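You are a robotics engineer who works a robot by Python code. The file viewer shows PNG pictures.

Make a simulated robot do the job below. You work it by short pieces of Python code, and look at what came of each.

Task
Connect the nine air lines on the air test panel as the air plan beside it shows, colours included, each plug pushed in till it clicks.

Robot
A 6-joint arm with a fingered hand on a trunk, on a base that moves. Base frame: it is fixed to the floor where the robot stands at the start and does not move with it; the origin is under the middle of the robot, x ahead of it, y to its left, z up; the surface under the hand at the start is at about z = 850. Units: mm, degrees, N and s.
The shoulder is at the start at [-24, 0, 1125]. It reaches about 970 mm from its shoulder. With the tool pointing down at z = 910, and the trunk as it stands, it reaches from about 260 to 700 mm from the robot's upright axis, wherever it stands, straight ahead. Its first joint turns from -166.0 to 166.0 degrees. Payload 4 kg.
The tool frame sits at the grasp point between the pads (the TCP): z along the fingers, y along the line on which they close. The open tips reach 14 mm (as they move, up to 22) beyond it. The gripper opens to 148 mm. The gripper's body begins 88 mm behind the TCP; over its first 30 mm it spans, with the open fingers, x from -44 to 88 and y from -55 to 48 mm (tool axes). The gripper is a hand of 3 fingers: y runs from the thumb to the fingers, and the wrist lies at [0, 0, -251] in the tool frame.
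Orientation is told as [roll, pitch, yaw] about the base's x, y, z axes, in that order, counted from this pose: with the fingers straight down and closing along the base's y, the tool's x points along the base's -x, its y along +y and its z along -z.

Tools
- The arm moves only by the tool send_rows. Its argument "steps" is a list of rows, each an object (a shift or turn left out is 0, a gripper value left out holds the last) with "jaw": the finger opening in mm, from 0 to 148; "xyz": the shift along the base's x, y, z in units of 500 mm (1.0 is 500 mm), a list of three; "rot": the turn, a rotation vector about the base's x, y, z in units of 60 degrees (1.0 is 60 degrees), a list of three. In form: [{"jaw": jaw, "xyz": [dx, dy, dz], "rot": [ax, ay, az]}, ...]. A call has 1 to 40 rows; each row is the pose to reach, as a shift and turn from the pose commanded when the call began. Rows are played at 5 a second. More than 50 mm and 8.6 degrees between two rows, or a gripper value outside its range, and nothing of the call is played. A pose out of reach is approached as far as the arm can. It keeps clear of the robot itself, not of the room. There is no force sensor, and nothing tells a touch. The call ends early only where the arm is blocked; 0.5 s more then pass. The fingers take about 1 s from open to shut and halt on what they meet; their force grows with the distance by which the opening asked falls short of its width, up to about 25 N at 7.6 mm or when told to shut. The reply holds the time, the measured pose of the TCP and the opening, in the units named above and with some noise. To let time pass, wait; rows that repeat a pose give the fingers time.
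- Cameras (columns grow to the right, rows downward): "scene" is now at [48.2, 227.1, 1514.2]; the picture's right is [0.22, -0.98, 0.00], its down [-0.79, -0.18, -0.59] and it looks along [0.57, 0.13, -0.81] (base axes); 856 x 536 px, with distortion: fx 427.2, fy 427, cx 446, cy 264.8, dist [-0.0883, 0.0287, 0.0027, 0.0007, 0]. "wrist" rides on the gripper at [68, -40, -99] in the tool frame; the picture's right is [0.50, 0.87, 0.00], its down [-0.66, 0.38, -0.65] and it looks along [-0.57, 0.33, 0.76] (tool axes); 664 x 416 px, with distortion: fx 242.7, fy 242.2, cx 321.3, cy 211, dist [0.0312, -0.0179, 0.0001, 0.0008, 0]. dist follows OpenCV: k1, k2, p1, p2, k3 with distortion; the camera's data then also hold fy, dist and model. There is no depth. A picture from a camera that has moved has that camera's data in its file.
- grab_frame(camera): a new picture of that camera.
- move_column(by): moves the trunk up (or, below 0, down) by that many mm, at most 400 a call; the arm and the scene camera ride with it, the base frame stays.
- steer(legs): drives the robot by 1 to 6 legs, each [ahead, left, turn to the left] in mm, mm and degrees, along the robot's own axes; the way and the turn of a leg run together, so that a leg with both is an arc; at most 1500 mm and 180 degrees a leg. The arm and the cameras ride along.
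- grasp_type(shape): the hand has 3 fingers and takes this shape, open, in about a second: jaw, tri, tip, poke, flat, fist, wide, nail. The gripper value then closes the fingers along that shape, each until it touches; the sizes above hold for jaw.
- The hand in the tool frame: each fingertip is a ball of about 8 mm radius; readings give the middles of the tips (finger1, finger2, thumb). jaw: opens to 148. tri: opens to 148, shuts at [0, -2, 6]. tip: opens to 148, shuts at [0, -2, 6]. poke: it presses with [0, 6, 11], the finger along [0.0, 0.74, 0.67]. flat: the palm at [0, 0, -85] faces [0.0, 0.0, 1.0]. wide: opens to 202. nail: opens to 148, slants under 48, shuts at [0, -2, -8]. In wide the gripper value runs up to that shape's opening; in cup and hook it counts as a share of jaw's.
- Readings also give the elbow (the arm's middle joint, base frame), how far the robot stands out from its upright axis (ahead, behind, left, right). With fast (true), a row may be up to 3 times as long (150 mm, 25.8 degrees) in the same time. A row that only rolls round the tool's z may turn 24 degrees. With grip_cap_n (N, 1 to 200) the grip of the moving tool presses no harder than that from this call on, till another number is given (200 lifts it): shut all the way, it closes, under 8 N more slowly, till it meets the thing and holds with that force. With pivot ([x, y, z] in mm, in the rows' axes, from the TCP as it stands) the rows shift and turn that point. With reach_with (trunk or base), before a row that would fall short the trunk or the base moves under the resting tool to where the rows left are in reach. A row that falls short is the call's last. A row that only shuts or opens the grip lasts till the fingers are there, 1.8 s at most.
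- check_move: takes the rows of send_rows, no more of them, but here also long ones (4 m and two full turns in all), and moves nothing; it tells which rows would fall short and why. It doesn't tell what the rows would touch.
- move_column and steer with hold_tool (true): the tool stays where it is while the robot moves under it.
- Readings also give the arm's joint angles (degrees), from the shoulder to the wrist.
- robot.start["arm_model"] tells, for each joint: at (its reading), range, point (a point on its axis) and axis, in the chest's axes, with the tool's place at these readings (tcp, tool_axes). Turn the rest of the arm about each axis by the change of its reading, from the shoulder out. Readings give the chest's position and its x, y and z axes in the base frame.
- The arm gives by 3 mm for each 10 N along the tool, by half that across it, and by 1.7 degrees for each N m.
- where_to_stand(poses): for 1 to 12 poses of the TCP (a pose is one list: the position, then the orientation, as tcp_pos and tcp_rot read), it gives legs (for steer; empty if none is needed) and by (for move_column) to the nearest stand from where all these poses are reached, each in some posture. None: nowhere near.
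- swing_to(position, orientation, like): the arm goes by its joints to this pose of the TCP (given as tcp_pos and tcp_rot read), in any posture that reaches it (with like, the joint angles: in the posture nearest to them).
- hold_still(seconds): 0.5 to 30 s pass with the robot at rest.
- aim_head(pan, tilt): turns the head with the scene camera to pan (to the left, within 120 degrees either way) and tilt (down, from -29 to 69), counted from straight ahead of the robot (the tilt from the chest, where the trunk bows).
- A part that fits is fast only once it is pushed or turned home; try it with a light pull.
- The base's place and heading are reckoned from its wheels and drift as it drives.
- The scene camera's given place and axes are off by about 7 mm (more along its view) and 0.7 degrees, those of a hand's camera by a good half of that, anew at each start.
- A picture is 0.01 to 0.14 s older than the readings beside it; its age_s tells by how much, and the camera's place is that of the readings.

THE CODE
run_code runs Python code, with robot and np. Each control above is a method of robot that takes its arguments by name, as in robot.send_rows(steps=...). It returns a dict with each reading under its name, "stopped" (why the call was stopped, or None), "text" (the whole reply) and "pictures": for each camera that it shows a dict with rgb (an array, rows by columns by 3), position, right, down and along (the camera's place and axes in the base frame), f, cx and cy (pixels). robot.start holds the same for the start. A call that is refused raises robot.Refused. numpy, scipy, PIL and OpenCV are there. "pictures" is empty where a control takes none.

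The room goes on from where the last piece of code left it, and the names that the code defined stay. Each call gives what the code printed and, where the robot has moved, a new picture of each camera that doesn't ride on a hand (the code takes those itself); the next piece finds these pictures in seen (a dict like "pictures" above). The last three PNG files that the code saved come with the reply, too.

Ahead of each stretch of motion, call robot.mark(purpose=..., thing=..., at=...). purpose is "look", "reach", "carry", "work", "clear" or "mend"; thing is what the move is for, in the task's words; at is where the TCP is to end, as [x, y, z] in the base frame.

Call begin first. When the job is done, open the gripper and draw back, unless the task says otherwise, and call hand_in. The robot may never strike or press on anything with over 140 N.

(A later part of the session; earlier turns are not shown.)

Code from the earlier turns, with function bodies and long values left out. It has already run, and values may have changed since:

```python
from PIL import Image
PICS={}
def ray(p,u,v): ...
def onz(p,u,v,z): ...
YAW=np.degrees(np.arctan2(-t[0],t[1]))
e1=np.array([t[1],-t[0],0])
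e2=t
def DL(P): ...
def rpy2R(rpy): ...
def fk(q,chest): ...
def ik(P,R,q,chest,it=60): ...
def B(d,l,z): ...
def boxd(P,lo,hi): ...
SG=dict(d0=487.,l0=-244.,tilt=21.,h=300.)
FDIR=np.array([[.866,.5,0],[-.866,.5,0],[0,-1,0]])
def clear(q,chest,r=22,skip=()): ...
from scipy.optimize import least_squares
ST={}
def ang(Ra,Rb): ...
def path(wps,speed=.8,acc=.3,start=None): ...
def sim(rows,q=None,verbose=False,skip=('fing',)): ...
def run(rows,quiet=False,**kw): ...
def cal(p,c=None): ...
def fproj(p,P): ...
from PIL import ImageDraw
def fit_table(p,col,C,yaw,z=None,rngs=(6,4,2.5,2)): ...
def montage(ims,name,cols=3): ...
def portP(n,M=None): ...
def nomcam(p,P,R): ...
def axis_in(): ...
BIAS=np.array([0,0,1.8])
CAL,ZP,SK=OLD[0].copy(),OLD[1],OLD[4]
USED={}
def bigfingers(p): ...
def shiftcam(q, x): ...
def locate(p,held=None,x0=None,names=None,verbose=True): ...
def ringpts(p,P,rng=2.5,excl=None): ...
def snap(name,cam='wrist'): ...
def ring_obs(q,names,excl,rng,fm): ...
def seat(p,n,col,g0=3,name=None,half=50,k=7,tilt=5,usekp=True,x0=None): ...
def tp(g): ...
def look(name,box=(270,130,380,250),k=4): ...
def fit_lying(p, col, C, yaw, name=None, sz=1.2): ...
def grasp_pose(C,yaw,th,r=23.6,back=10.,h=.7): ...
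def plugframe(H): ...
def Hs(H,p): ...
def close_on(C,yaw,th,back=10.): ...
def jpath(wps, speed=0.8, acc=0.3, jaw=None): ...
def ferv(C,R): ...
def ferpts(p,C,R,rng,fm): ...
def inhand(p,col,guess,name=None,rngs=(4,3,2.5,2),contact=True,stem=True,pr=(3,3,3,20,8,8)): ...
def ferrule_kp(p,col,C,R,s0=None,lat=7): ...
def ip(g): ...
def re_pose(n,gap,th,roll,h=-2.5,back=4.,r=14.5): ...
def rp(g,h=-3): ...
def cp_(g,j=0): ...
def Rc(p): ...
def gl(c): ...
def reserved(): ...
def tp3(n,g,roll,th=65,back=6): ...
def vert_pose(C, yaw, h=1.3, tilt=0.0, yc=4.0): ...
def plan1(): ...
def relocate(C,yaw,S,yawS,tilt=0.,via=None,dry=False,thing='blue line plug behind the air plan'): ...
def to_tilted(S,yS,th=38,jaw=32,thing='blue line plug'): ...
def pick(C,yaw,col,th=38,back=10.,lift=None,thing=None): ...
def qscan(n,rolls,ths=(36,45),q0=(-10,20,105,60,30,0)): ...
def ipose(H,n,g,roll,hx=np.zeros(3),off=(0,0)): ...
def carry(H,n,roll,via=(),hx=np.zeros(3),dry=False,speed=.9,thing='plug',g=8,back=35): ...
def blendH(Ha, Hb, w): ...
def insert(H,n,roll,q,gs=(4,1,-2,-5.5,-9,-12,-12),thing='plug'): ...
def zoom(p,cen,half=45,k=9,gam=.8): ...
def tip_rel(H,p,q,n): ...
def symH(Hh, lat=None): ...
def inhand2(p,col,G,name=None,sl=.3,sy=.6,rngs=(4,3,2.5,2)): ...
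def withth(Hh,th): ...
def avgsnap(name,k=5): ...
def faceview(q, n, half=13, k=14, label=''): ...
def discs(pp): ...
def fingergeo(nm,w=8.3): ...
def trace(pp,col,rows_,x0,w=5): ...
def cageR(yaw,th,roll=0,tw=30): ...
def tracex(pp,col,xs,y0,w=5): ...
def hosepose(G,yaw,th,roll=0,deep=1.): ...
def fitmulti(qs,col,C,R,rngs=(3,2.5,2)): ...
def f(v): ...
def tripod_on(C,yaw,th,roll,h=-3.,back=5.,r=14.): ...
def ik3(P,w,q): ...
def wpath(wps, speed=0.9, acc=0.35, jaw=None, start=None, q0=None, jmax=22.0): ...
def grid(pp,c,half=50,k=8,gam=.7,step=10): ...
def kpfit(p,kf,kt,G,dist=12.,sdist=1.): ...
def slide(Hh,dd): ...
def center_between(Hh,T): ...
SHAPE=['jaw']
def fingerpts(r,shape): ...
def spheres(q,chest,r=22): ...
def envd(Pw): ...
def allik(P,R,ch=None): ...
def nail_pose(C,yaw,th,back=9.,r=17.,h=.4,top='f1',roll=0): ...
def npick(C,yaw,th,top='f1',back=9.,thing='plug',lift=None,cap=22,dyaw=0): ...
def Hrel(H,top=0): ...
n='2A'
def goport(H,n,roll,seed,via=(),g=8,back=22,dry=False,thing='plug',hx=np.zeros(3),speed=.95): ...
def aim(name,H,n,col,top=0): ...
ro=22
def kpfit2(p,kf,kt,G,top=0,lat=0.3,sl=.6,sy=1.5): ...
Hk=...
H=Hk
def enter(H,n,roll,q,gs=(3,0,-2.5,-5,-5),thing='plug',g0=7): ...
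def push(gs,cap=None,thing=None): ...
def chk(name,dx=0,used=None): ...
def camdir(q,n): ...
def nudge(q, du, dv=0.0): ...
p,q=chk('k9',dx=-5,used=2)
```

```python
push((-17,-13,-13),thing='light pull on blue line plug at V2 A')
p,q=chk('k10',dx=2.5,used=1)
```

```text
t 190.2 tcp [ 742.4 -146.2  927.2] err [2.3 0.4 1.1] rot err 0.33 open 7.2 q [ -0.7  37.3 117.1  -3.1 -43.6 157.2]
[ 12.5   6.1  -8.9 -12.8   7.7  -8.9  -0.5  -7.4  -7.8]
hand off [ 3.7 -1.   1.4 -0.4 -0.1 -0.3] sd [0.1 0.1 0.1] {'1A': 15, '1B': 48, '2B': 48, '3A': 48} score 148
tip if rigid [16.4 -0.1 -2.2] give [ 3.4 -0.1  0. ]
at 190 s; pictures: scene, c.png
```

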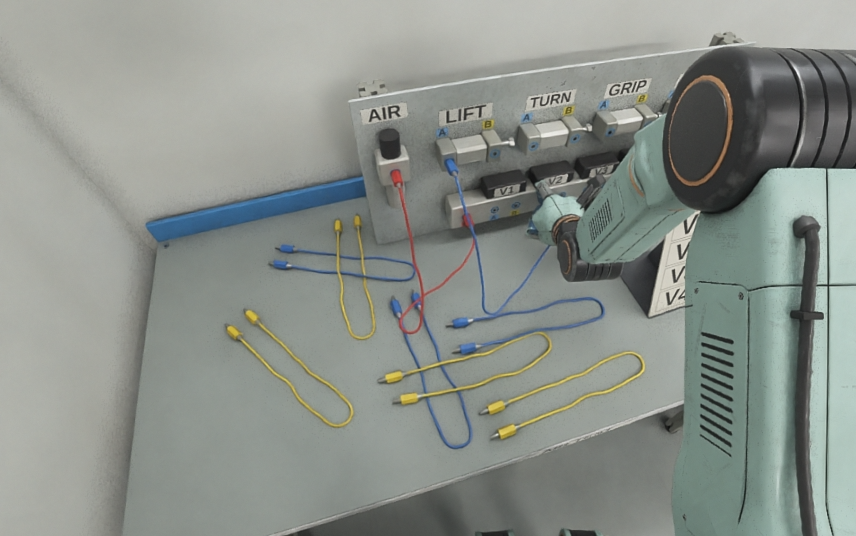

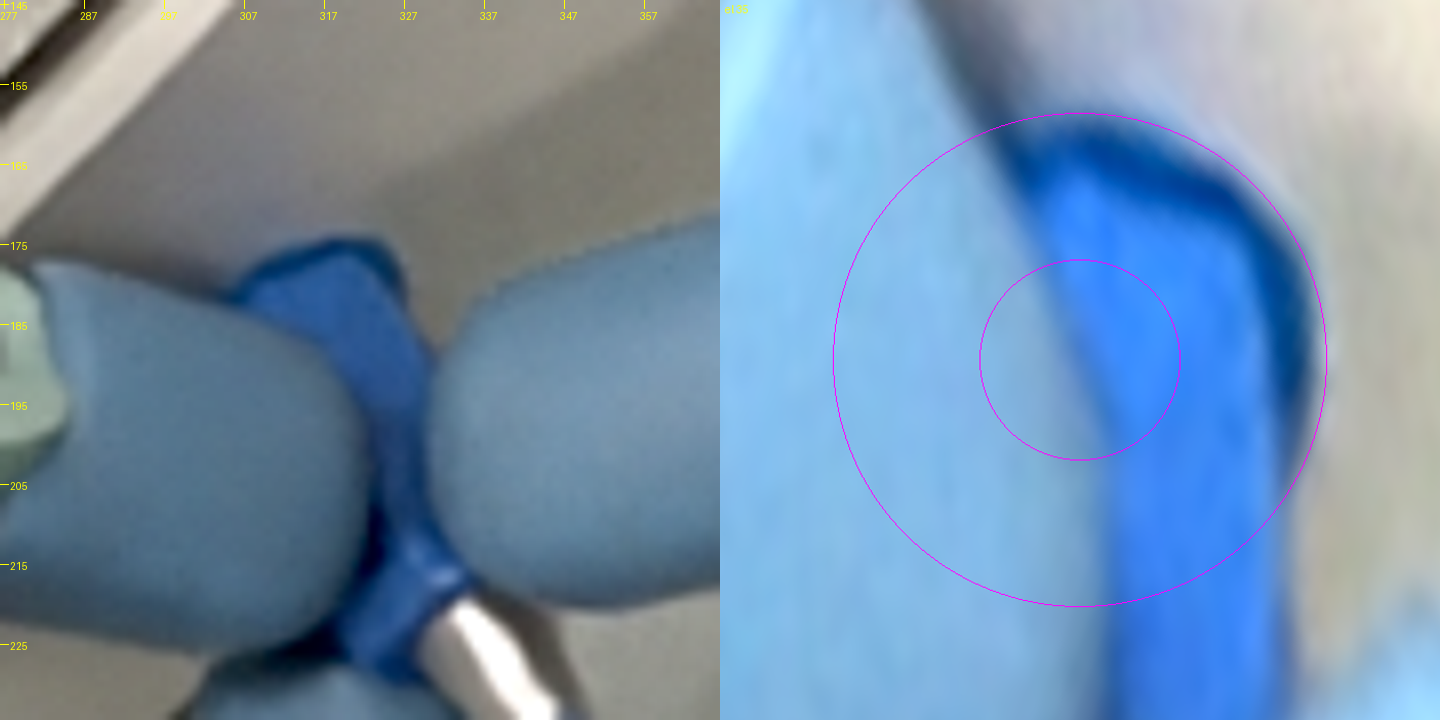

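```python
USED['2A']=1.
print(SG)
def signlines():
    t=np.radians(SG['tilt']); u=np.array([np.sin(t),0,np.cos(t)]); f0=np.array([SG['d0'],SG['l0'],850.]); W=np.array([0,-SG.get('w',300),0])
    L=[(f0,f0+u*SG['h']),(f0+u*SG['h'],f0+u*SG['h']+W),(f0,f0+W),(f0+W,f0+W+u*SG['h']),(f0+[0,0,4],np.array([620,SG['l0'],854.])),(np.array([620,SG['l0'],854.]),np.array([620,SG['l0'],854.])+W)]
    return [np.array([B(*(a+(b-a)*s)) for s in np.linspace(0,1,40)]) for a,b in L]
def drawsign(qq,k=2,off=np.zeros(3)):
    im=Image.fromarray(qq['rgb']).resize((qq['rgb'].shape[1]*k,qq['rgb'].shape[0]*k),Image.BICUBIC); d=ImageDraw.Draw(im)
    for L in signlines():
        L=L+off; c=(L-qq['position'])@Rc(qq).T; ok=(c[:,2]>10)&(np.hypot(c[:,0],c[:,1])<1.7*c[:,2])
        for u,v in fproj(qq,L[ok]) if ok.any() else []: d.ellipse([(u+.5)*k-1.5,(v+.5)*k-1.5,(u+.5)*k+1.5,(v+.5)*k+1.5],fill=(255,0,255))
    return im
vis=[]
for k_,pp in PICS.items():
    if 'cP' in pp and pp['rgb'].shape[1]==664:
        qq=nomcam(pp,pp['cP']+BIAS,pp['cR']); X=signlines()[0][-1]; c=(X-qq['position'])@Rc(qq).T
        if c[2]>10 and np.hypot(c[0],c[1])<1.6*c[2]:
            uv=fproj(qq,X)[0]
            if 0<uv[0]<664 and 0<uv[1]<416: vis.append((k_,uv.round()))
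print(vis)
drawsign(locate(PICS['h5'])).save('c.png'); drawsign(cal(PICS['s10']),off=-B(6.6,-5.6,0)).crop((1000,100,1712,800)).save('d.png')
```

```text
{'d0': 487.0, 'l0': -244.0, 'tilt': 21.0, 'h': 300.0}
[]
hand off [ 1.5 -0.6  1.2 -0.2  0.  -0. ] sd [0.4 0.3 0.3] {'LA': 25, '1A': 16} score 40
at 190 s; pictures: c.png, d.png
```

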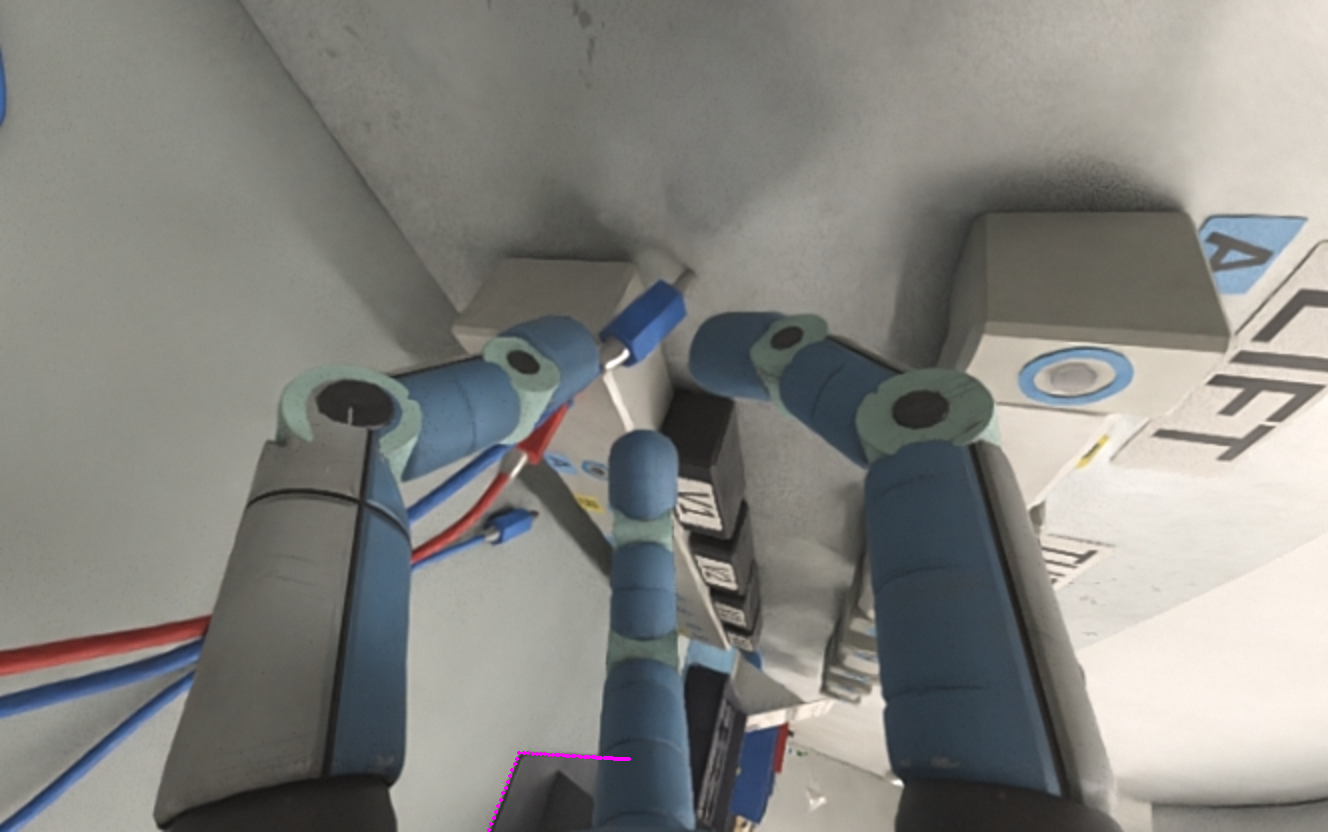

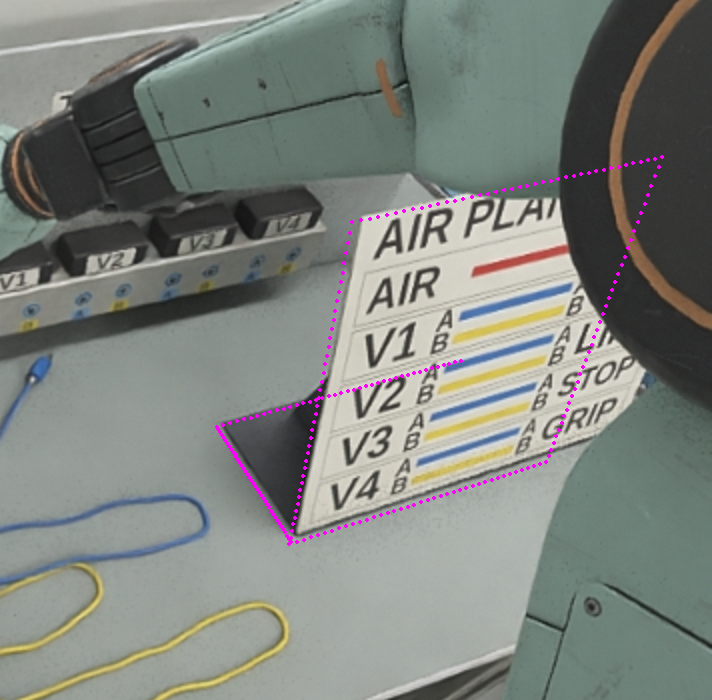

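```python
def ringcen(pp,uv,R=7):
    I=pp['rgb'].astype('f4'); sc=np.clip((I[...,2]-I[...,0])/(I.sum(2)/3+15)-.12,0,None); uv=np.array(uv,float)
    for it in range(5):
        x0,y0=np.round(uv).astype(int); Y,X=np.mgrid[y0-R:y0+R+1,x0-R:x0+R+1]; w=sc[Y,X]*(np.hypot(X-uv[0],(Y-uv[1])*1.15)<R-.5)
        if w.sum()<3: return None
        uv=np.array([(w*X).sum(),(w*Y).sum()])/w.sum()
    return uv
obs=[]
for nm,ports in (('s9',['AIR','LA','LB','TA','TB','GA','GB','P','1A','1B','2A','2B','3A']),('s10',['1A','1B','2A','2B','3A','3B','4A','4B'])):
    c0=cal(PICS[nm])
    for m in ports:
        uv=ringcen(PICS[nm],fproj(c0,portP(m)-B(6.6,-5.6,0))[0],R=7 if m[0] in 'ALTG' else 5)
        if uv is not None: obs.append((nm,portP(m),uv))
# plugs on the bench measured by the wrist camera
for X in (B(732.8,-100.9,ZP),): pass
def f(v): return np.concatenate([(fproj(cal(PICS[nm],v),X)[0]-uv)/.4 for nm,X,uv in obs]+[v/[5,5,8,.7,.7,.7]])
s_=least_squares(f,np.zeros(6),loss='soft_l1'); CS=s_.x; print(CAL,CS,np.std(s_.fun[:-6])*.4,len(obs))
cs=cal(PICS['s10'],CS)
o=fit_table(cs,'b',B(732,-101,ZP),YAW-50); print('check',DL(o[0]))
ims=[grid(cs,c,half=20,k=14,step=5) for c in ((682,160),(648,315),(613,262))]; montage(ims,'c.png')
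```

```text
[ 0.4  0.8 -0.1  0.2  0.2  0.2] [ -1.3  -1.9 -16.9   0.3   0.2   0.3] 0.2865805499457383 9
check [ 732.4 -101.3  859.9]
at 190 s; pictures: c.png
```

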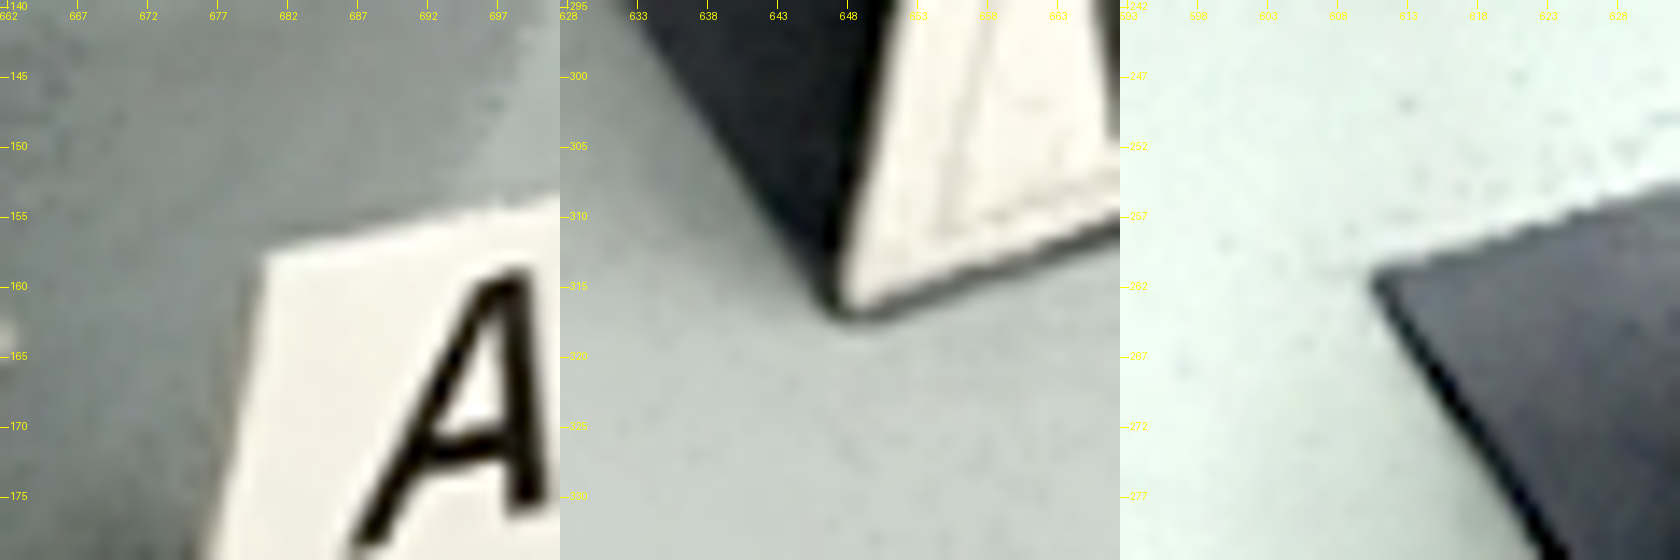

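```python
F1=onz(cs,647.5,316.5,856); F2=onz(cs,610.3,261,856.5); print(DL(F1),DL(F2))
O_,v_=ray(cs,680.3,157.7)
dirl=DL(F2-F1); sl=dirl[1]/dirl[0]; print('yaw',np.degrees(np.arctan(sl)))
for l_ in (-240,-244,-248,-252): print(DL(O_+v_*(l_-O_@e2)/(v_@e2)))
F3=onz(cs,760,282,856); print(DL(F3))
print([ (k,v['rgb'].shape) for k,v in PICS.items() if v['rgb'].shape[1]!=664])
st=robot.start['pictures']['scene']; Image.fromarray(st['rgb']).resize((1712,1072),Image.BICUBIC).save('c.png')
```

```text
[ 486.1 -252.7  856. ] [ 618.5 -250.9  856.5]
yaw 0.7995790193842874
[ 581.  -240.  1150.8]
[ 584.1 -244.  1147.5]
[ 587.1 -248.  1144.1]
[ 590.2 -252.  1140.7]
[ 483.7 -516.7  856. ]
[('s0', (536, 856, 3)), ('s1', (536, 856, 3)), ('s2', (536, 856, 3)), ('s3', (536, 856, 3)), ('s4', (536, 856, 3)), ('s5', (536, 856, 3)), ('s6', (536, 856, 3)), ('s7', (536, 856, 3)), ('s8', (536, 856, 3)), ('s9', (536, 856, 3)), ('s10', (536, 856, 3))]
at 190 s; pictures: c.png
```

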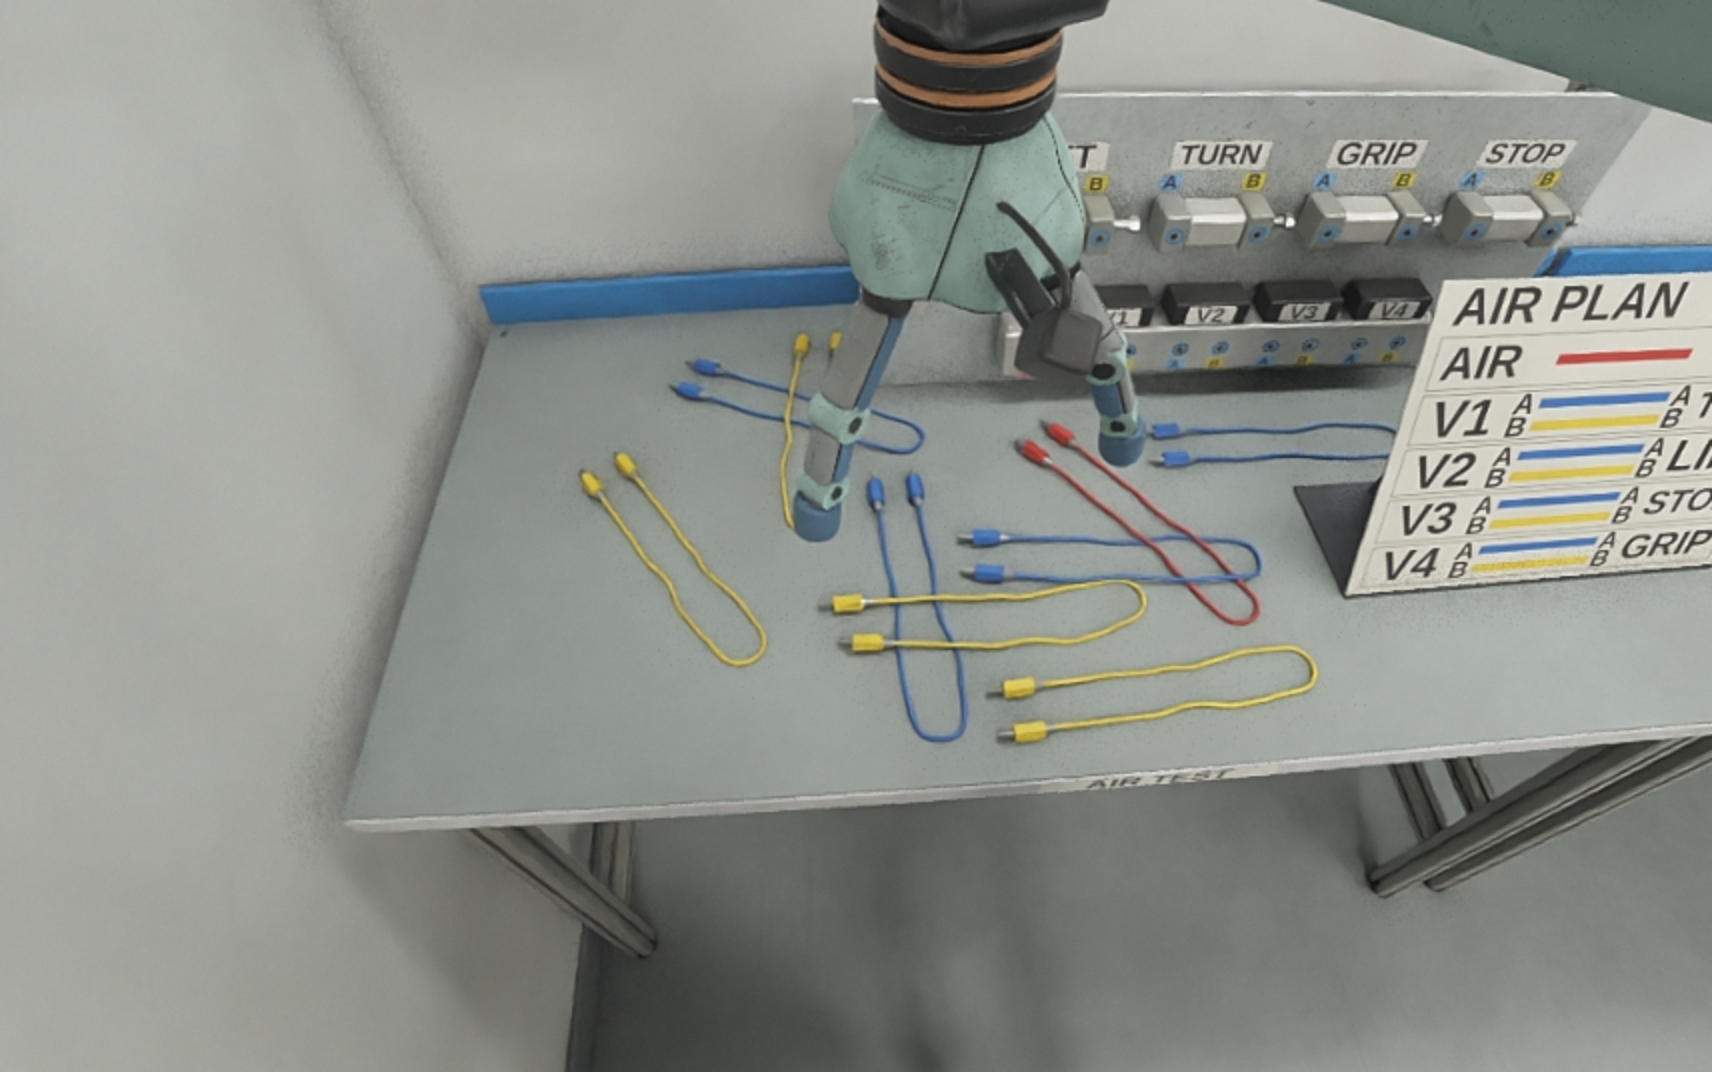

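```python
SG.update(d0=484.,l0=-251.,tilt=20.,h=310.)
print('strut',DL(onz(nomcam(PICS['h5'],PICS['h5']['cP']+BIAS,PICS['h5']['cR']),280,385,856.5)))
def Hn(th,top=0,b=3.3,hp=1.6):
    f=FDIR[top]; a=f*np.cos(np.radians(th))+np.array([0,0,1.])*np.sin(np.radians(th)); F=plugframe((None,np.c_[a,a,a]))
    return -7.3*f+[0,0,-8.3]+a*(12.5-b)-F[:,2]*hp,F
def scan(n,th,roll,top=0,gs=(6,-14),ch=None):
    out=[]
    for q in allik(*ipose(Hn(th,top),n,gs[0],roll),ch=ch):
        w=(999,)
        for g in gs:
            q2,e=ik(*ipose(Hn(th,top),n,g,roll),q,ch or ST['ch']); c=[c for c in clear(q2,ch or ST['ch'],r=14.5) if not(c[2].startswith('fing') and c[1] in('manif','cyl','plugs'))][0]
            if e>.5: c=(-99,'ik','')
            w=min(w,c)
        out.append((w,q.round().astype(int).tolist()))
    return out[0] if out else None
for n_,rolls in (('3A',(20,35,50)),('3B',(35,50,65)),('4A',(50,65,80)),('4B',(60,70,80,90))):
    for th in (45,58):
        for roll in rolls: print(n_,th,roll,scan(n_,th,roll,0),scan(n_,th,roll,2))
for n_ in ('TA','TB','LB','GA','GB','SA','SB'):
    for th,roll in ((45,0),(45,20),(48,0),(58,0),(58,30)): print(n_,th,roll,scan(n_,th,roll,0))
```

```text
strut [ 609.5 -322.5  856.5]
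3A 45 20 ((10, 'sign', 'hand-251'), [9, 35, 108, -17, -20, 46]) ((10, 'sign', 'hand-251'), [9, 35, 108, -17, -20, 166])
3A 45 35 ((26, 'plugs', 'cam'), [5, 36, 111, 14, -30, 9]) ((34, 'panel', 'fing2t'), [5, 36, 111, 14, -30, 129])
3A 45 50 ((13, 'plugs', 'cam'), [1, 40, 112, 27, -44, -9]) ((31, 'plugs', 'hand-112'), [1, 40, 112, 27, -44, 111])
3A 58 20 ((2, 'sign', 'hand-210'), [13, 38, 112, -24, -40, 49]) ((2, 'sign', 'hand-210'), [13, 38, 112, -24, -40, 169])
3A 58 35 ((28, 'sign', 'hand-210'), [9, 39, 115, -8, -46, 24]) ((28, 'sign', 'hand-210'), [9, 39, 115, -8, -46, 144])
3A 58 50 ((28, 'plugs', 'cam'), [6, 42, 116, 4, -55, 5]) ((30, 'table', 'fing4b'), [6, 42, 116, 4, -55, 125])
3B 45 35 ((5, 'sign', 'hand-210'), [9, 38, 107, 6, -27, 14]) ((5, 'sign', 'hand-210'), [9, 38, 107, 6, -27, 134])
3B 45 50 ((6, 'plugs', 'cam'), [6, 41, 109, 21, -41, -7]) ((34, 'panel', 'fing2t'), [6, 41, 109, 21, -41, 113])
3B 45 65 ((11, 'plugs', 'cam'), [3, 46, 109, 27, -56, -20]) ((27, 'table', 'fing4b'), [3, 46, 109, 27, -56, 100])
3B 58 35 ((-16, 'sign', 'hand-210'), [14, 41, 110, -15, -44, 28]) ((-16, 'sign', 'hand-210'), [14, 41, 110, -15, -44, 148])
3B 58 50 ((6, 'sign', 'hand-210'), [11, 43, 112, -3, -53, 8]) ((6, 'sign', 'hand-210'), [11, 43, 112, -3, -53, 128])
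3B 58 65 ((23, 'sign', 'hand-210'), [9, 47, 112, 5, -64, -8]) ((23, 'sign', 'hand-210'), [9, 47, 112, 5, -64, 112])
4A 45 50 ((-17, 'sign', 'hand-210'), [12, 43, 104, 13, -38, -4]) ((-17, 'sign', 'hand-210'), [12, 43, 104, 13, -38, 116])
4A 45 65 ((7, 'sign', 'hand-210'), [9, 47, 105, 20, -53, -18]) ((7, 'sign', 'hand-210'), [9, 47, 105, 20, -53, 102])
4A 45 80 ((3, 'table', 'cam'), [7, 53, 103, 22, -67, -28]) ((19, 'strut', 'hand-112'), [7, 53, 103, 22, -67, 92])
4A 58 50 ((-46, 'sign', 'hand-210'), [17, 45, 106, -10, -49, 12]) ((-46, 'sign', 'hand-210'), [17, 45, 106, -10, -49, 132])
4A 58 65 ((-32, 'sign', 'hand-210'), [15, 49, 107, -2, -60, -6]) ((-32, 'sign', 'hand-210'), [15, 49, 107, -2, -60, 114])
4A 58 80 ((-19, 'sign', 'hand-210'), [14, 53, 105, 2, -71, -20]) ((-19, 'sign', 'hand-210'), [14, 53, 105, 2, -71, 100])
4B 45 60 ((-41, 'sign', 'hand-251'), [14, 47, 100, 13, -44, -12]) ((-41, 'sign', 'hand-251'), [14, 47, 100, 13, -44, 108])
4B 45 70 ((-28, 'sign', 'hand-251'), [13, 50, 100, 17, -54, -20]) ((-28, 'sign', 'hand-251'), [13, 50, 100, 17, -54, 100])
4B 45 80 ((-18, 'sign', 'hand-251'), [12, 54, 99, 18, -64, -27]) ((-18, 'sign', 'hand-251'), [12, 54, 99, 18, -64, 93])
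4B 45 90 ((-17, 'strut', 'hand-112'), [12, 58, 97, 18, -73, -34]) ((-17, 'strut', 'hand-112'), [12, 58, 97, 18, -73, 86])
4B 58 60 ((-48, 'sign', 'hand-251'), [20, 49, 101, -10, -53, 2]) ((-48, 'sign', 'hand-251'), [20, 49, 101, -10, -53, 122])
4B 58 70 ((-56, 'sign', 'hand-251'), [19, 52, 101, -5, -60, -9]) ((-56, 'sign', 'hand-251'), [19, 52, 101, -5, -60, 111])
4B 58 80 ((-56, 'sign', 'hand-251'), [18, 55, 100, -3, -67, -18]) ((-56, 'sign', 'hand-251'), [18, 55, 100, -3, -67, 102])
4B 58 90 ((-53, 'sign', 'hand-251'), [18, 58, 99, -2, -74, -27]) ((-53, 'sign', 'hand-251'), [18, 58, 99, -2, -74, 93])
TA 45 0 ((34, 'panel', 'fing2a'), [0, 15, 111, 78, 12, -30])
TA 45 20 ((34, 'panel', 'fing2a'), [-8, 15, 114, 63, -10, -24])
TA 48 0 ((36, 'panel', 'fing2a'), [0, 15, 113, -78, -12, 127])
TA 58 0 ((43, 'panel', 'fing2a'), [1, 16, 120, -38, -24, 86])
TA 58 30 ((43, 'panel', 'fing2a'), [-8, 16, 123, 17, -31, 14])
TB 45 0 ((34, 'panel', 'fing2a'), [9, 19, 105, 72, 20, -29])
TB 45 20 ((34, 'panel', 'fing2a'), [2, 17, 110, 1, -3, 32])
TB 48 0 ((33, 'sign', 'hand-112'), [10, 18, 107, 86, 20, -43])
TB 58 0 ((28, 'sign', 'hand-112'), [11, 19, 114, -59, -28, 102])
TB 58 30 ((43, 'panel', 'fing2a'), [3, 18, 119, -4, -28, 29])
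LB 45 0 ((34, 'panel', 'fing2a'), [-9, 13, 114, 84, 4, -30])
LB 45 20 ((34, 'panel', 'fing2a'), [-18, 14, 115, 77, -17, -32])
LB 48 0 ((36, 'panel', 'fing2a'), [-9, 13, 116, -45, -7, 99])
LB 58 0 ((43, 'panel', 'fing2a'), [-9, 14, 123, -16, -22, 70])
LB 58 30 ((43, 'panel', 'fing2a'), [-18, 16, 124, 34, -34, 3])
GA 45 0 ((0, 'sign', 'hand-112'), [17, 23, 98, 67, 27, -27])
GA 45 20 ((5, 'sign', 'hand-112'), [10, 20, 105, -83, -7, 112])
GA 48 0 ((-5, 'sign', 'hand-112'), [17, 23, 100, 77, 26, -38])
GA 58 0 ((-28, 'sign', 'hand-145'), [19, 23, 106, -73, -32, 112])
GA 58 30 ((-2, 'sign', 'hand-112'), [11, 21, 114, -22, -27, 42])
GB 45 0 ((-1, 'sign', 'hand-112'), [24, 30, 86, 61, 34, -25])
GB 45 20 ((-3, 'sign', 'hand-145'), [18, 25, 96, 75, 14, -50])
GB 48 0 ((-6, 'sign', 'hand-112'), [24, 30, 89, 69, 34, -33])
GB 58 0 ((-28, 'sign', 'hand-145'), [26, 30, 95, -86, -37, 122])
GB 58 30 ((-35, 'sign', 'hand-145'), [20, 26, 105, -42, -27, 58])
SA 45 0 ((-2, 'sign', 'hand-112'), [29, 37, 74, 56, 41, -21])
SA 45 20 ((-3, 'sign', 'hand-145'), [24, 31, 86, 64, 20, -42])
SA 48 0 ((-6, 'sign', 'hand-112'), [30, 37, 76, 63, 40, -27])
SA 58 0 ((-28, 'sign', 'hand-145'), [31, 36, 83, 85, 41, -49])
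SA 58 30 ((-35, 'sign', 'hand-145'), [26, 32, 95, -59, -28, 73])
SB 45 0 ((-3, 'sign', 'hand-112'), [34, 48, 52, 50, 51, -14])
SB 45 20 ((-4, 'sign', 'hand-145'), [30, 40, 70, 55, 28, -34])
SB 48 0 ((-7, 'sign', 'hand-112'), [34, 48, 56, 55, 49, -19])
SB 58 0 ((-28, 'sign', 'hand-145'), [36, 46, 64, 75, 47, -38])
SB 58 30 ((-36, 'sign', 'hand-145'), [32, 39, 81, -77, -30, 89])
at 190 s; pictures: none, as the robot has not moved
```

```python
ims=[]
for nm,c in (('h2',(245,376)),('h4',(250,376)),('h5',(280,376)),('b4a',(40,250)),('b4c',(40,250)),('h7',(370,376))):
    pp=PICS[nm]; ims.append(grid(pp,c,half=40,k=7,gam=.5))
montage(ims,'c.png')
st=cal(dict(robot.start['pictures']['scene']),CS)
P_s=np.array(robot.start['tcp_pos'],float); R_s=rpy2R(robot.start['tcp_rot'])
im=Image.fromarray(st['rgb']).crop((380,0,600,280)).resize((880,1120),Image.BICUBIC); d=ImageDraw.Draw(im)
aa=np.linspace(0,2*np.pi,73)
for z,rad in ((-90,42),(-110,46),(-130,40),(-150,31),(-165,29),(-185,29)):
    uv=fproj(st,P_s+np.c_[rad*np.cos(aa),rad*np.sin(aa),0*aa+z]@R_s.T); d.line([tuple((u-[380,0]+.5)*4) for u in uv],fill=(255,0,255)); d.text(tuple((uv[uv[:,0].argmin()]-[392,0])*4),str(z),fill=(255,0,0))
for t in robot.start['fingertips']:
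    u=(fproj(st,P_s+R_s@np.array(t))[0]-[380,0]+.5)*4; d.ellipse([u[0]-4,u[1]-4,u[0]+4,u[1]+4],fill=(255,255,0))
im.save('d.png')
```

```text
at 190 s; pictures: c.png, d.png
```

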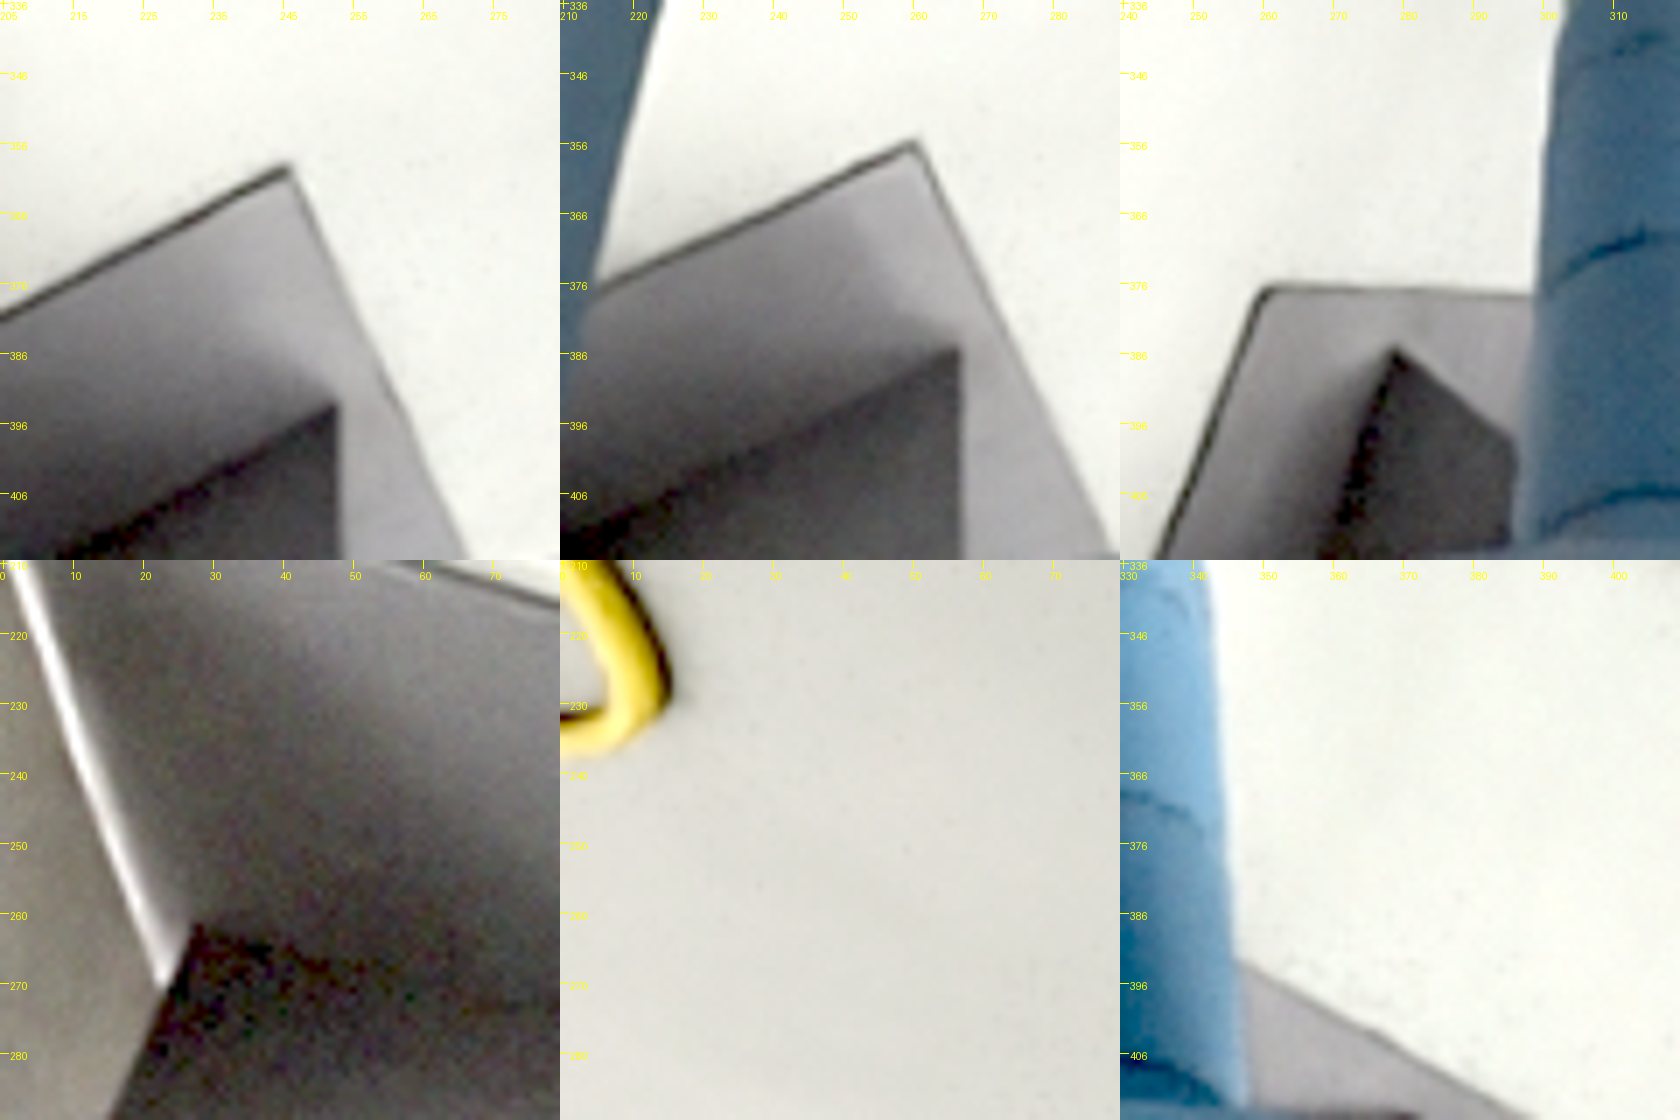

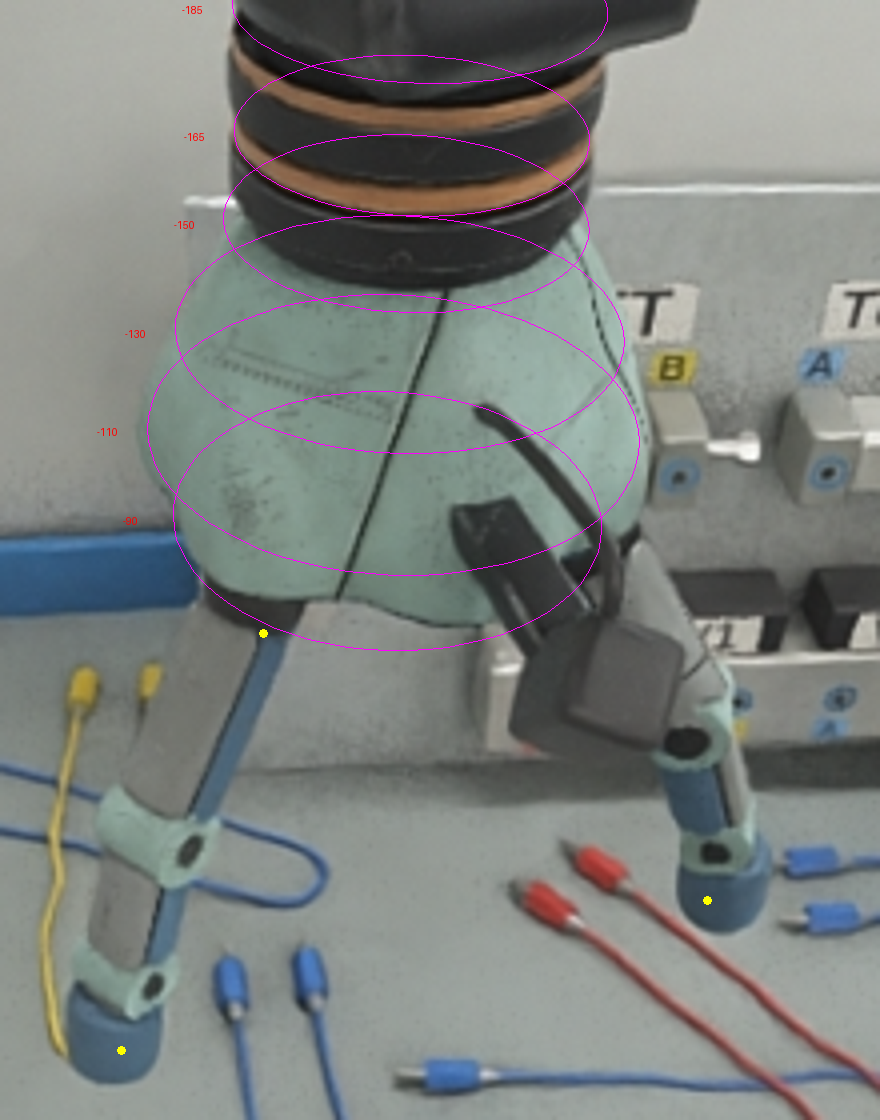

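```python
def onl(qq,u,v,l): O_,v_=ray(qq,u,v); return DL(O_+v_*(l-O_@e2)/(v_@e2))
q5=locate(PICS['h5'],verbose=False); q4=locate(PICS['h4'],verbose=False)
print(DL(onz(q5,279,385,856.5)),DL(onz(q4,266.5,385,856.5)),DL(onz(q5,260,376.5,856.5)),DL(onz(q4,260,355.5,856.5)))
print(onl(q5,296,398,-324),onl(q5,295,412,-324),onl(q4,266.5,414,-324))
PROF=((-92,41),(-101,45),(-110,47),(-120,44),(-130,38),(-140,34),(-150,31),(-160,30),(-172,30),(-184,31))
_aa=np.arange(24)*np.pi/12; _lobe=np.cos(3*(_aa-np.pi/6))
HANDPTS=np.array([np.r_[(rad-3-(1-_lobe[i])*max(0,rad-31)*.17)*np.array([np.cos(a),np.sin(a)]),z,3] for z,rad in PROF for i,a in enumerate(_aa)])
def spheres(q,chest,r=22):
    p,R,pts,_=fk(q,chest); S=[np.c_[p+HANDPTS[:,:3]@R.T,HANDPTS[:,3]]]; nm=['hand%d'%z for z in HANDPTS[:,2]]; L=[]
    for z,rad in ((-215,44),(-251,56)): L.append(np.r_[p+R@[0,0,z],rad]);nm.append('wrist%d'%z)
    L.append(np.r_[p+R@[73,-42,-106],18]);nm.append('cam'); L.append(np.r_[p+R@[52,-30,-128],12]);nm.append('cam2')
    for k,f in enumerate(FDIR):
        for i,(rr,z,rad) in enumerate(fingerpts(r,SHAPE[0])): L.append(np.r_[p+R@(f*rr+[0,0,z]),rad]);nm.append('fing%d%s'%(i,'abt'[k]))
    for t in np.linspace(0.15,1,7): L.append(np.r_[pts[4]*(1-t)+pts[3]*t,50+15*t]);nm.append('fore')
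    for t in np.linspace(0,1,7): L.append(np.r_[pts[2]*(1-t)+pts[1]*t,80]);nm.append('upper')
    return np.vstack(S+[np.array(L)]),np.array(nm)
def clear(q,chest,r=22,skip=()):
    S,nm=spheres(q,chest,r); o=envd(S[:,:3]); res=[]; m=np.zeros(len(nm),bool)
    for x in skip: m|=np.char.startswith(nm,x)
    for k,v in o.items():
        v=np.where(m,999,v-S[:,3]); i=v.argmin(); res.append((round(float(v[i])),k,str(nm[i])))
    return sorted(res)
for n_,ths,rolls in (('3B',(52,58),(55,65,75)),('4A',(42,46,50),(70,80,88)),('4B',(36,40,44),(75,82,90))):
    for th in ths:
        for roll in rolls: print(n_,th,roll,scan(n_,th,roll,0)[0],scan(n_,th,roll,2),scan(n_,th,roll,2,gs=(-7,-14))[0])
for n_ in ('GA','GB','SA','SB'):
    for th,roll in ((42,0),(45,0),(45,-15),(48,0)): print(n_,th,roll,scan(n_,th,roll,0))
print(scan('GA',58,40),scan('GA',58,50),scan('GB',50,60),scan('GB',58,70))
```

```text
[ 609.8 -325.5  856.5] [ 606.9 -333.7  856.5] [ 620.2 -242.1  856.5] [ 616.6 -250.3  856.5]
[ 604.5 -324.   891. ] [ 588.4 -324.   896.2] [ 601.2 -324.   899. ]
3B 52 55 (19, 'plugs', 'cam') ((27, 'sign', 'wrist-215'), [8, 43, 111, 10, -51, 117]) (29, 'sign', 'wrist-215')
3B 52 65 (24, 'plugs', 'cam') ((25, 'table', 'fing4b'), [6, 46, 111, 14, -60, 107]) (25, 'table', 'fing4b')
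3B 52 75 (12, 'table', 'cam') ((20, 'table', 'fing4b'), [5, 50, 110, 17, -69, 99]) (20, 'table', 'fing4b')
3B 58 55 (13, 'sign', 'wrist-215') ((13, 'sign', 'wrist-215'), [10, 44, 112, 0, -56, 122]) (13, 'sign', 'wrist-215')
3B 58 65 (23, 'sign', 'wrist-215') ((23, 'sign', 'wrist-215'), [9, 47, 112, 5, -64, 112]) (23, 'table', 'fing4b')
3B 58 75 (11, 'table', 'cam') ((19, 'table', 'fing4b'), [8, 50, 111, 7, -71, 102]) (19, 'table', 'fing4b')
4A 42 70 (21, 'sign', 'wrist-215') ((21, 'sign', 'wrist-215'), [7, 49, 104, 27, -57, 95]) (25, 'table', 'fing4b')
4A 42 80 (3, 'table', 'cam') ((20, 'table', 'fing4b'), [6, 53, 102, 27, -67, 90]) (20, 'table', 'fing4b')
4A 42 88 (-13, 'table', 'cam') ((17, 'table', 'fing4b'), [6, 56, 100, 27, -74, 85]) (17, 'table', 'fing4b')
4A 46 70 (9, 'sign', 'wrist-215') ((9, 'sign', 'wrist-215'), [9, 49, 105, 20, -58, 99]) (14, 'sign', 'wrist-251')
4A 46 80 (3, 'table', 'cam') ((19, 'sign', 'wrist-215'), [8, 53, 104, 21, -67, 92]) (19, 'table', 'fing4b')
4A 46 88 (-13, 'table', 'cam') ((17, 'table', 'fing4b'), [8, 56, 102, 21, -75, 87]) (17, 'table', 'fing4b')
4A 50 70 (-4, 'sign', 'wrist-215') ((-4, 'sign', 'wrist-215'), [11, 49, 106, 13, -60, 103]) (2, 'sign', 'wrist-251')
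4A 50 80 (2, 'table', 'cam') ((6, 'sign', 'wrist-215'), [10, 53, 104, 14, -68, 95]) (10, 'sign', 'wrist-251')
4A 50 88 (-13, 'table', 'cam') ((11, 'sign', 'wrist-215'), [9, 56, 103, 15, -75, 89]) (14, 'sign', 'wrist-251')
4B 36 75 (2, 'strut', 'hand-110') ((2, 'strut', 'hand-110'), [9, 52, 97, 33, -57, 87]) (14, 'sign', 'fore')
4B 36 82 (-1, 'table', 'cam') ((3, 'strut', 'hand-110'), [8, 55, 95, 33, -64, 84]) (15, 'strut', 'hand-110')
4B 36 90 (-17, 'table', 'cam') ((3, 'strut', 'hand-110'), [8, 59, 93, 32, -72, 81]) (15, 'strut', 'hand-110')
4B 40 75 (-5, 'sign', 'wrist-251') ((-5, 'sign', 'wrist-251'), [10, 52, 98, 26, -58, 91]) (1, 'sign', 'wrist-251')
4B 40 82 (-2, 'strut', 'hand-110') ((-2, 'strut', 'hand-110'), [10, 55, 97, 26, -65, 87]) (8, 'sign', 'fore')
4B 40 90 (-17, 'table', 'cam') ((-2, 'strut', 'hand-110'), [9, 59, 95, 26, -73, 83]) (8, 'strut', 'hand-120')
4B 44 75 (-19, 'sign', 'wrist-251') ((-19, 'sign', 'wrist-251'), [12, 52, 99, 19, -59, 95]) (-14, 'sign', 'wrist-251')
4B 44 82 (-12, 'sign', 'wrist-251') ((-12, 'sign', 'wrist-251'), [11, 55, 98, 20, -66, 91]) (-7, 'sign', 'wrist-251')
4B 44 90 (-17, 'table', 'cam') ((-7, 'sign', 'wrist-251'), [11, 58, 97, 20, -73, 86]) (-2, 'sign', 'fore')
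GA 42 0 ((10, 'sign', 'hand-130'), [16, 24, 95, 57, 27, -17])
GA 45 0 ((5, 'sign', 'hand-140'), [17, 23, 98, 67, 27, -27])
GA 45 -15 ((2, 'sign', 'hand-140'), [21, 27, 92, 67, 41, -18])
GA 48 0 ((-2, 'sign', 'hand-140'), [17, 23, 100, 77, 26, -38])
GB 42 0 ((10, 'sign', 'hand-130'), [23, 30, 84, 53, 35, -17])
GB 45 0 ((5, 'sign', 'hand-140'), [24, 30, 86, 61, 34, -25])
GB 45 -15 ((2, 'sign', 'hand-140'), [27, 35, 79, 61, 49, -15])
GB 48 0 ((-2, 'sign', 'hand-140'), [24, 30, 89, 69, 34, -33])
SA 42 0 ((9, 'sign', 'hand-130'), [28, 38, 71, 49, 43, -15])
SA 45 0 ((4, 'sign', 'hand-140'), [29, 37, 74, 56, 41, -21])
SA 45 -15 ((1, 'sign', 'hand-140'), [32, 43, 63, 57, 56, -10])
SA 48 0 ((-2, 'sign', 'hand-140'), [30, 37, 76, 63, 40, -27])
SB 42 0 ((8, 'sign', 'hand-130'), [33, 50, 49, 44, 53, -9])
SB 45 0 ((4, 'sign', 'hand-140'), [34, 48, 52, 50, 51, -14])
SB 45 -15 ((-99, 'ik', ''), [36, 60, 31, 51, 69, 1])
SB 48 0 ((-3, 'sign', 'hand-140'), [34, 48, 56, 55, 49, -19])
((10, 'sign', 'hand-130'), [9, 22, 116, -7, -32, 21]) ((15, 'sign', 'hand-120'), [7, 23, 118, 3, -38, 5]) ((-6, 'sign', 'hand-160'), [11, 28, 110, 13, -37, -13]) ((-12, 'sign', 'wrist-215'), [13, 31, 113, 1, -50, -11])
at 190 s; pictures: none, as the robot has not moved
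```

```python
_envd0=envd
def envd(Pw):
    out=_envd0(Pw); P=np.c_[Pw@e1,Pw@e2,Pw[:,2]]; out['strut']=boxd(P,[490,-560,850],[611,-323,899]); return out
def qnow(): return ik(ST['cP'],ST['cR'],ST['q'],ST['ch'])[0]
def release_rows(g=-15.,out=30,jaw=29,side=np.zeros(3)):
    I=ST['ins']; P_=ipose(I['H'],I['n'],g,I['roll'],I['hx'])[0]; R_=I['R']
    return [(P_,R_,jaw)],(P_-R_[:,2]*out*.8-axis_in()*out*.35+side,qnow())
def topick(C,yaw,th,top,seed,via=(),rel=True,dry=False,jaw=29,thing='plug',**kw):
    Pg,Rg=nail_pose(C,yaw,th,top=top); Pa=Pg+[0,0,14]; qa_,e=ik(Pa,Rg,seed,ST['ch']); assert e<.5,(qa_,e)
    r0,w0=release_rows(**kw) if rel else ([],None)
    Pb=Pa+[0,0,30]; qb_=ik(Pb,Rg,qa_,ST['ch'])[0]
    rows=r0+wpath(([w0] if rel else [])+list(via)+[(Pb,qb_+(qnow()-qb_)*.06),(Pa,qa_)],jaw=jaw,start=r0[0] if rel else None,speed=.97); rows[-1]=(Pa,Rg,jaw)
    sim(rows[2:],verbose=dry,skip=('fing0',),q=ik(rows[1][0],rows[1][1],ST['q'],ST['ch'])[0])
    if dry: return rows
    if rel:
        robot.mark(purpose='clear',thing=ST['ins']['thing'].split(' into')[0],at=[float(v) for v in w0[0]]); run(rows[:3],quiet=True); rows=rows[3:]
    robot.mark(purpose='reach',thing=thing,at=[float(v) for v in Pg]); run(rows+[rows[-1]])
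s=snap('s11','scene'); cs=cal(s,CS)
LY={}
for k_,col,d_,l_,y_ in (('Y4a','y',378,73,94),('Y4b','y',417,73,94),('Y3a','y',468,201,91),('Y3b','y',512,214,91),('B3a','b',527,72,95),('B3b','b',576,78,86),('B2a','b',642,140,3),('B2b','b',640,178,3),('B1a','b',791,378,71),('B1b','b',828,363,71),('Y1a','y',667,468,35),('Y1b','y',690,437,35),('Y2a','y',858,255,0),('Y2b','y',858,218,0)):
    o=fit_table(cs,col,B(d_,l_,ZP),YAW+y_)
    if o: LY[k_]=(o[0],o[1]); print(k_,DL(o[0]),round(o[1]-YAW),round(o[3],2),len(o[2]))
C,yw=LY['Y4a']
for top in ('f1','th'): print(top,[x.round() for x in allik(*nail_pose(C,yw,36,top=top))])
for th,roll in ((37,80),(37,86),(40,84)): print(th,roll,scan('4B',th,roll,2))
```

```text
Y4a [376.6  70.1 859.9] 93 0.35 36
Y4b [416.7  73.  859.9] 94 0.25 34
Y3a [470.8 199.9 859.9] 84 0.16 34
Y3b [512.8 214.2 859.9] 89 0.22 38
B3a [526.2  81.7 859.9] 86 0.08 20
B3b [576.8  78.2 859.9] 85 0.12 29
B2a [642.9 140.8 859.9] 2 0.65 20
B2b [640.  180.4 859.9] 4 0.33 26
B1a [802.2 375.8 859.9] 62 0.17 23
B1b [839.5 359.7 859.9] 64 0.44 24
Y1a [673.9 469.  859.9] 36 0.4 28
Y1b [697.  435.7 859.9] 33 0.35 24
Y2a [866.5 252.9 859.9] -8 0.49 19
Y2b [866.  211.2 859.9] -5 0.47 17
f1 [array([   3.,   29.,  143.,   66.,   37., -120.]), array([   3.,   29.,  143., -114.,  -37.,   60.])]
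th [array([  3.,  29., 143.,  66.,  37.,   0.])]
37 80 ((11, 'sign', 'wrist-251'), [9, 54, 96, 31, -62, 86])
37 86 ((16, 'sign', 'fore'), [8, 57, 95, 31, -68, 83])
40 84 ((4, 'sign', 'wrist-251'), [10, 56, 97, 26, -67, 86])
at 190 s; pictures: none, as the robot has not moved
```

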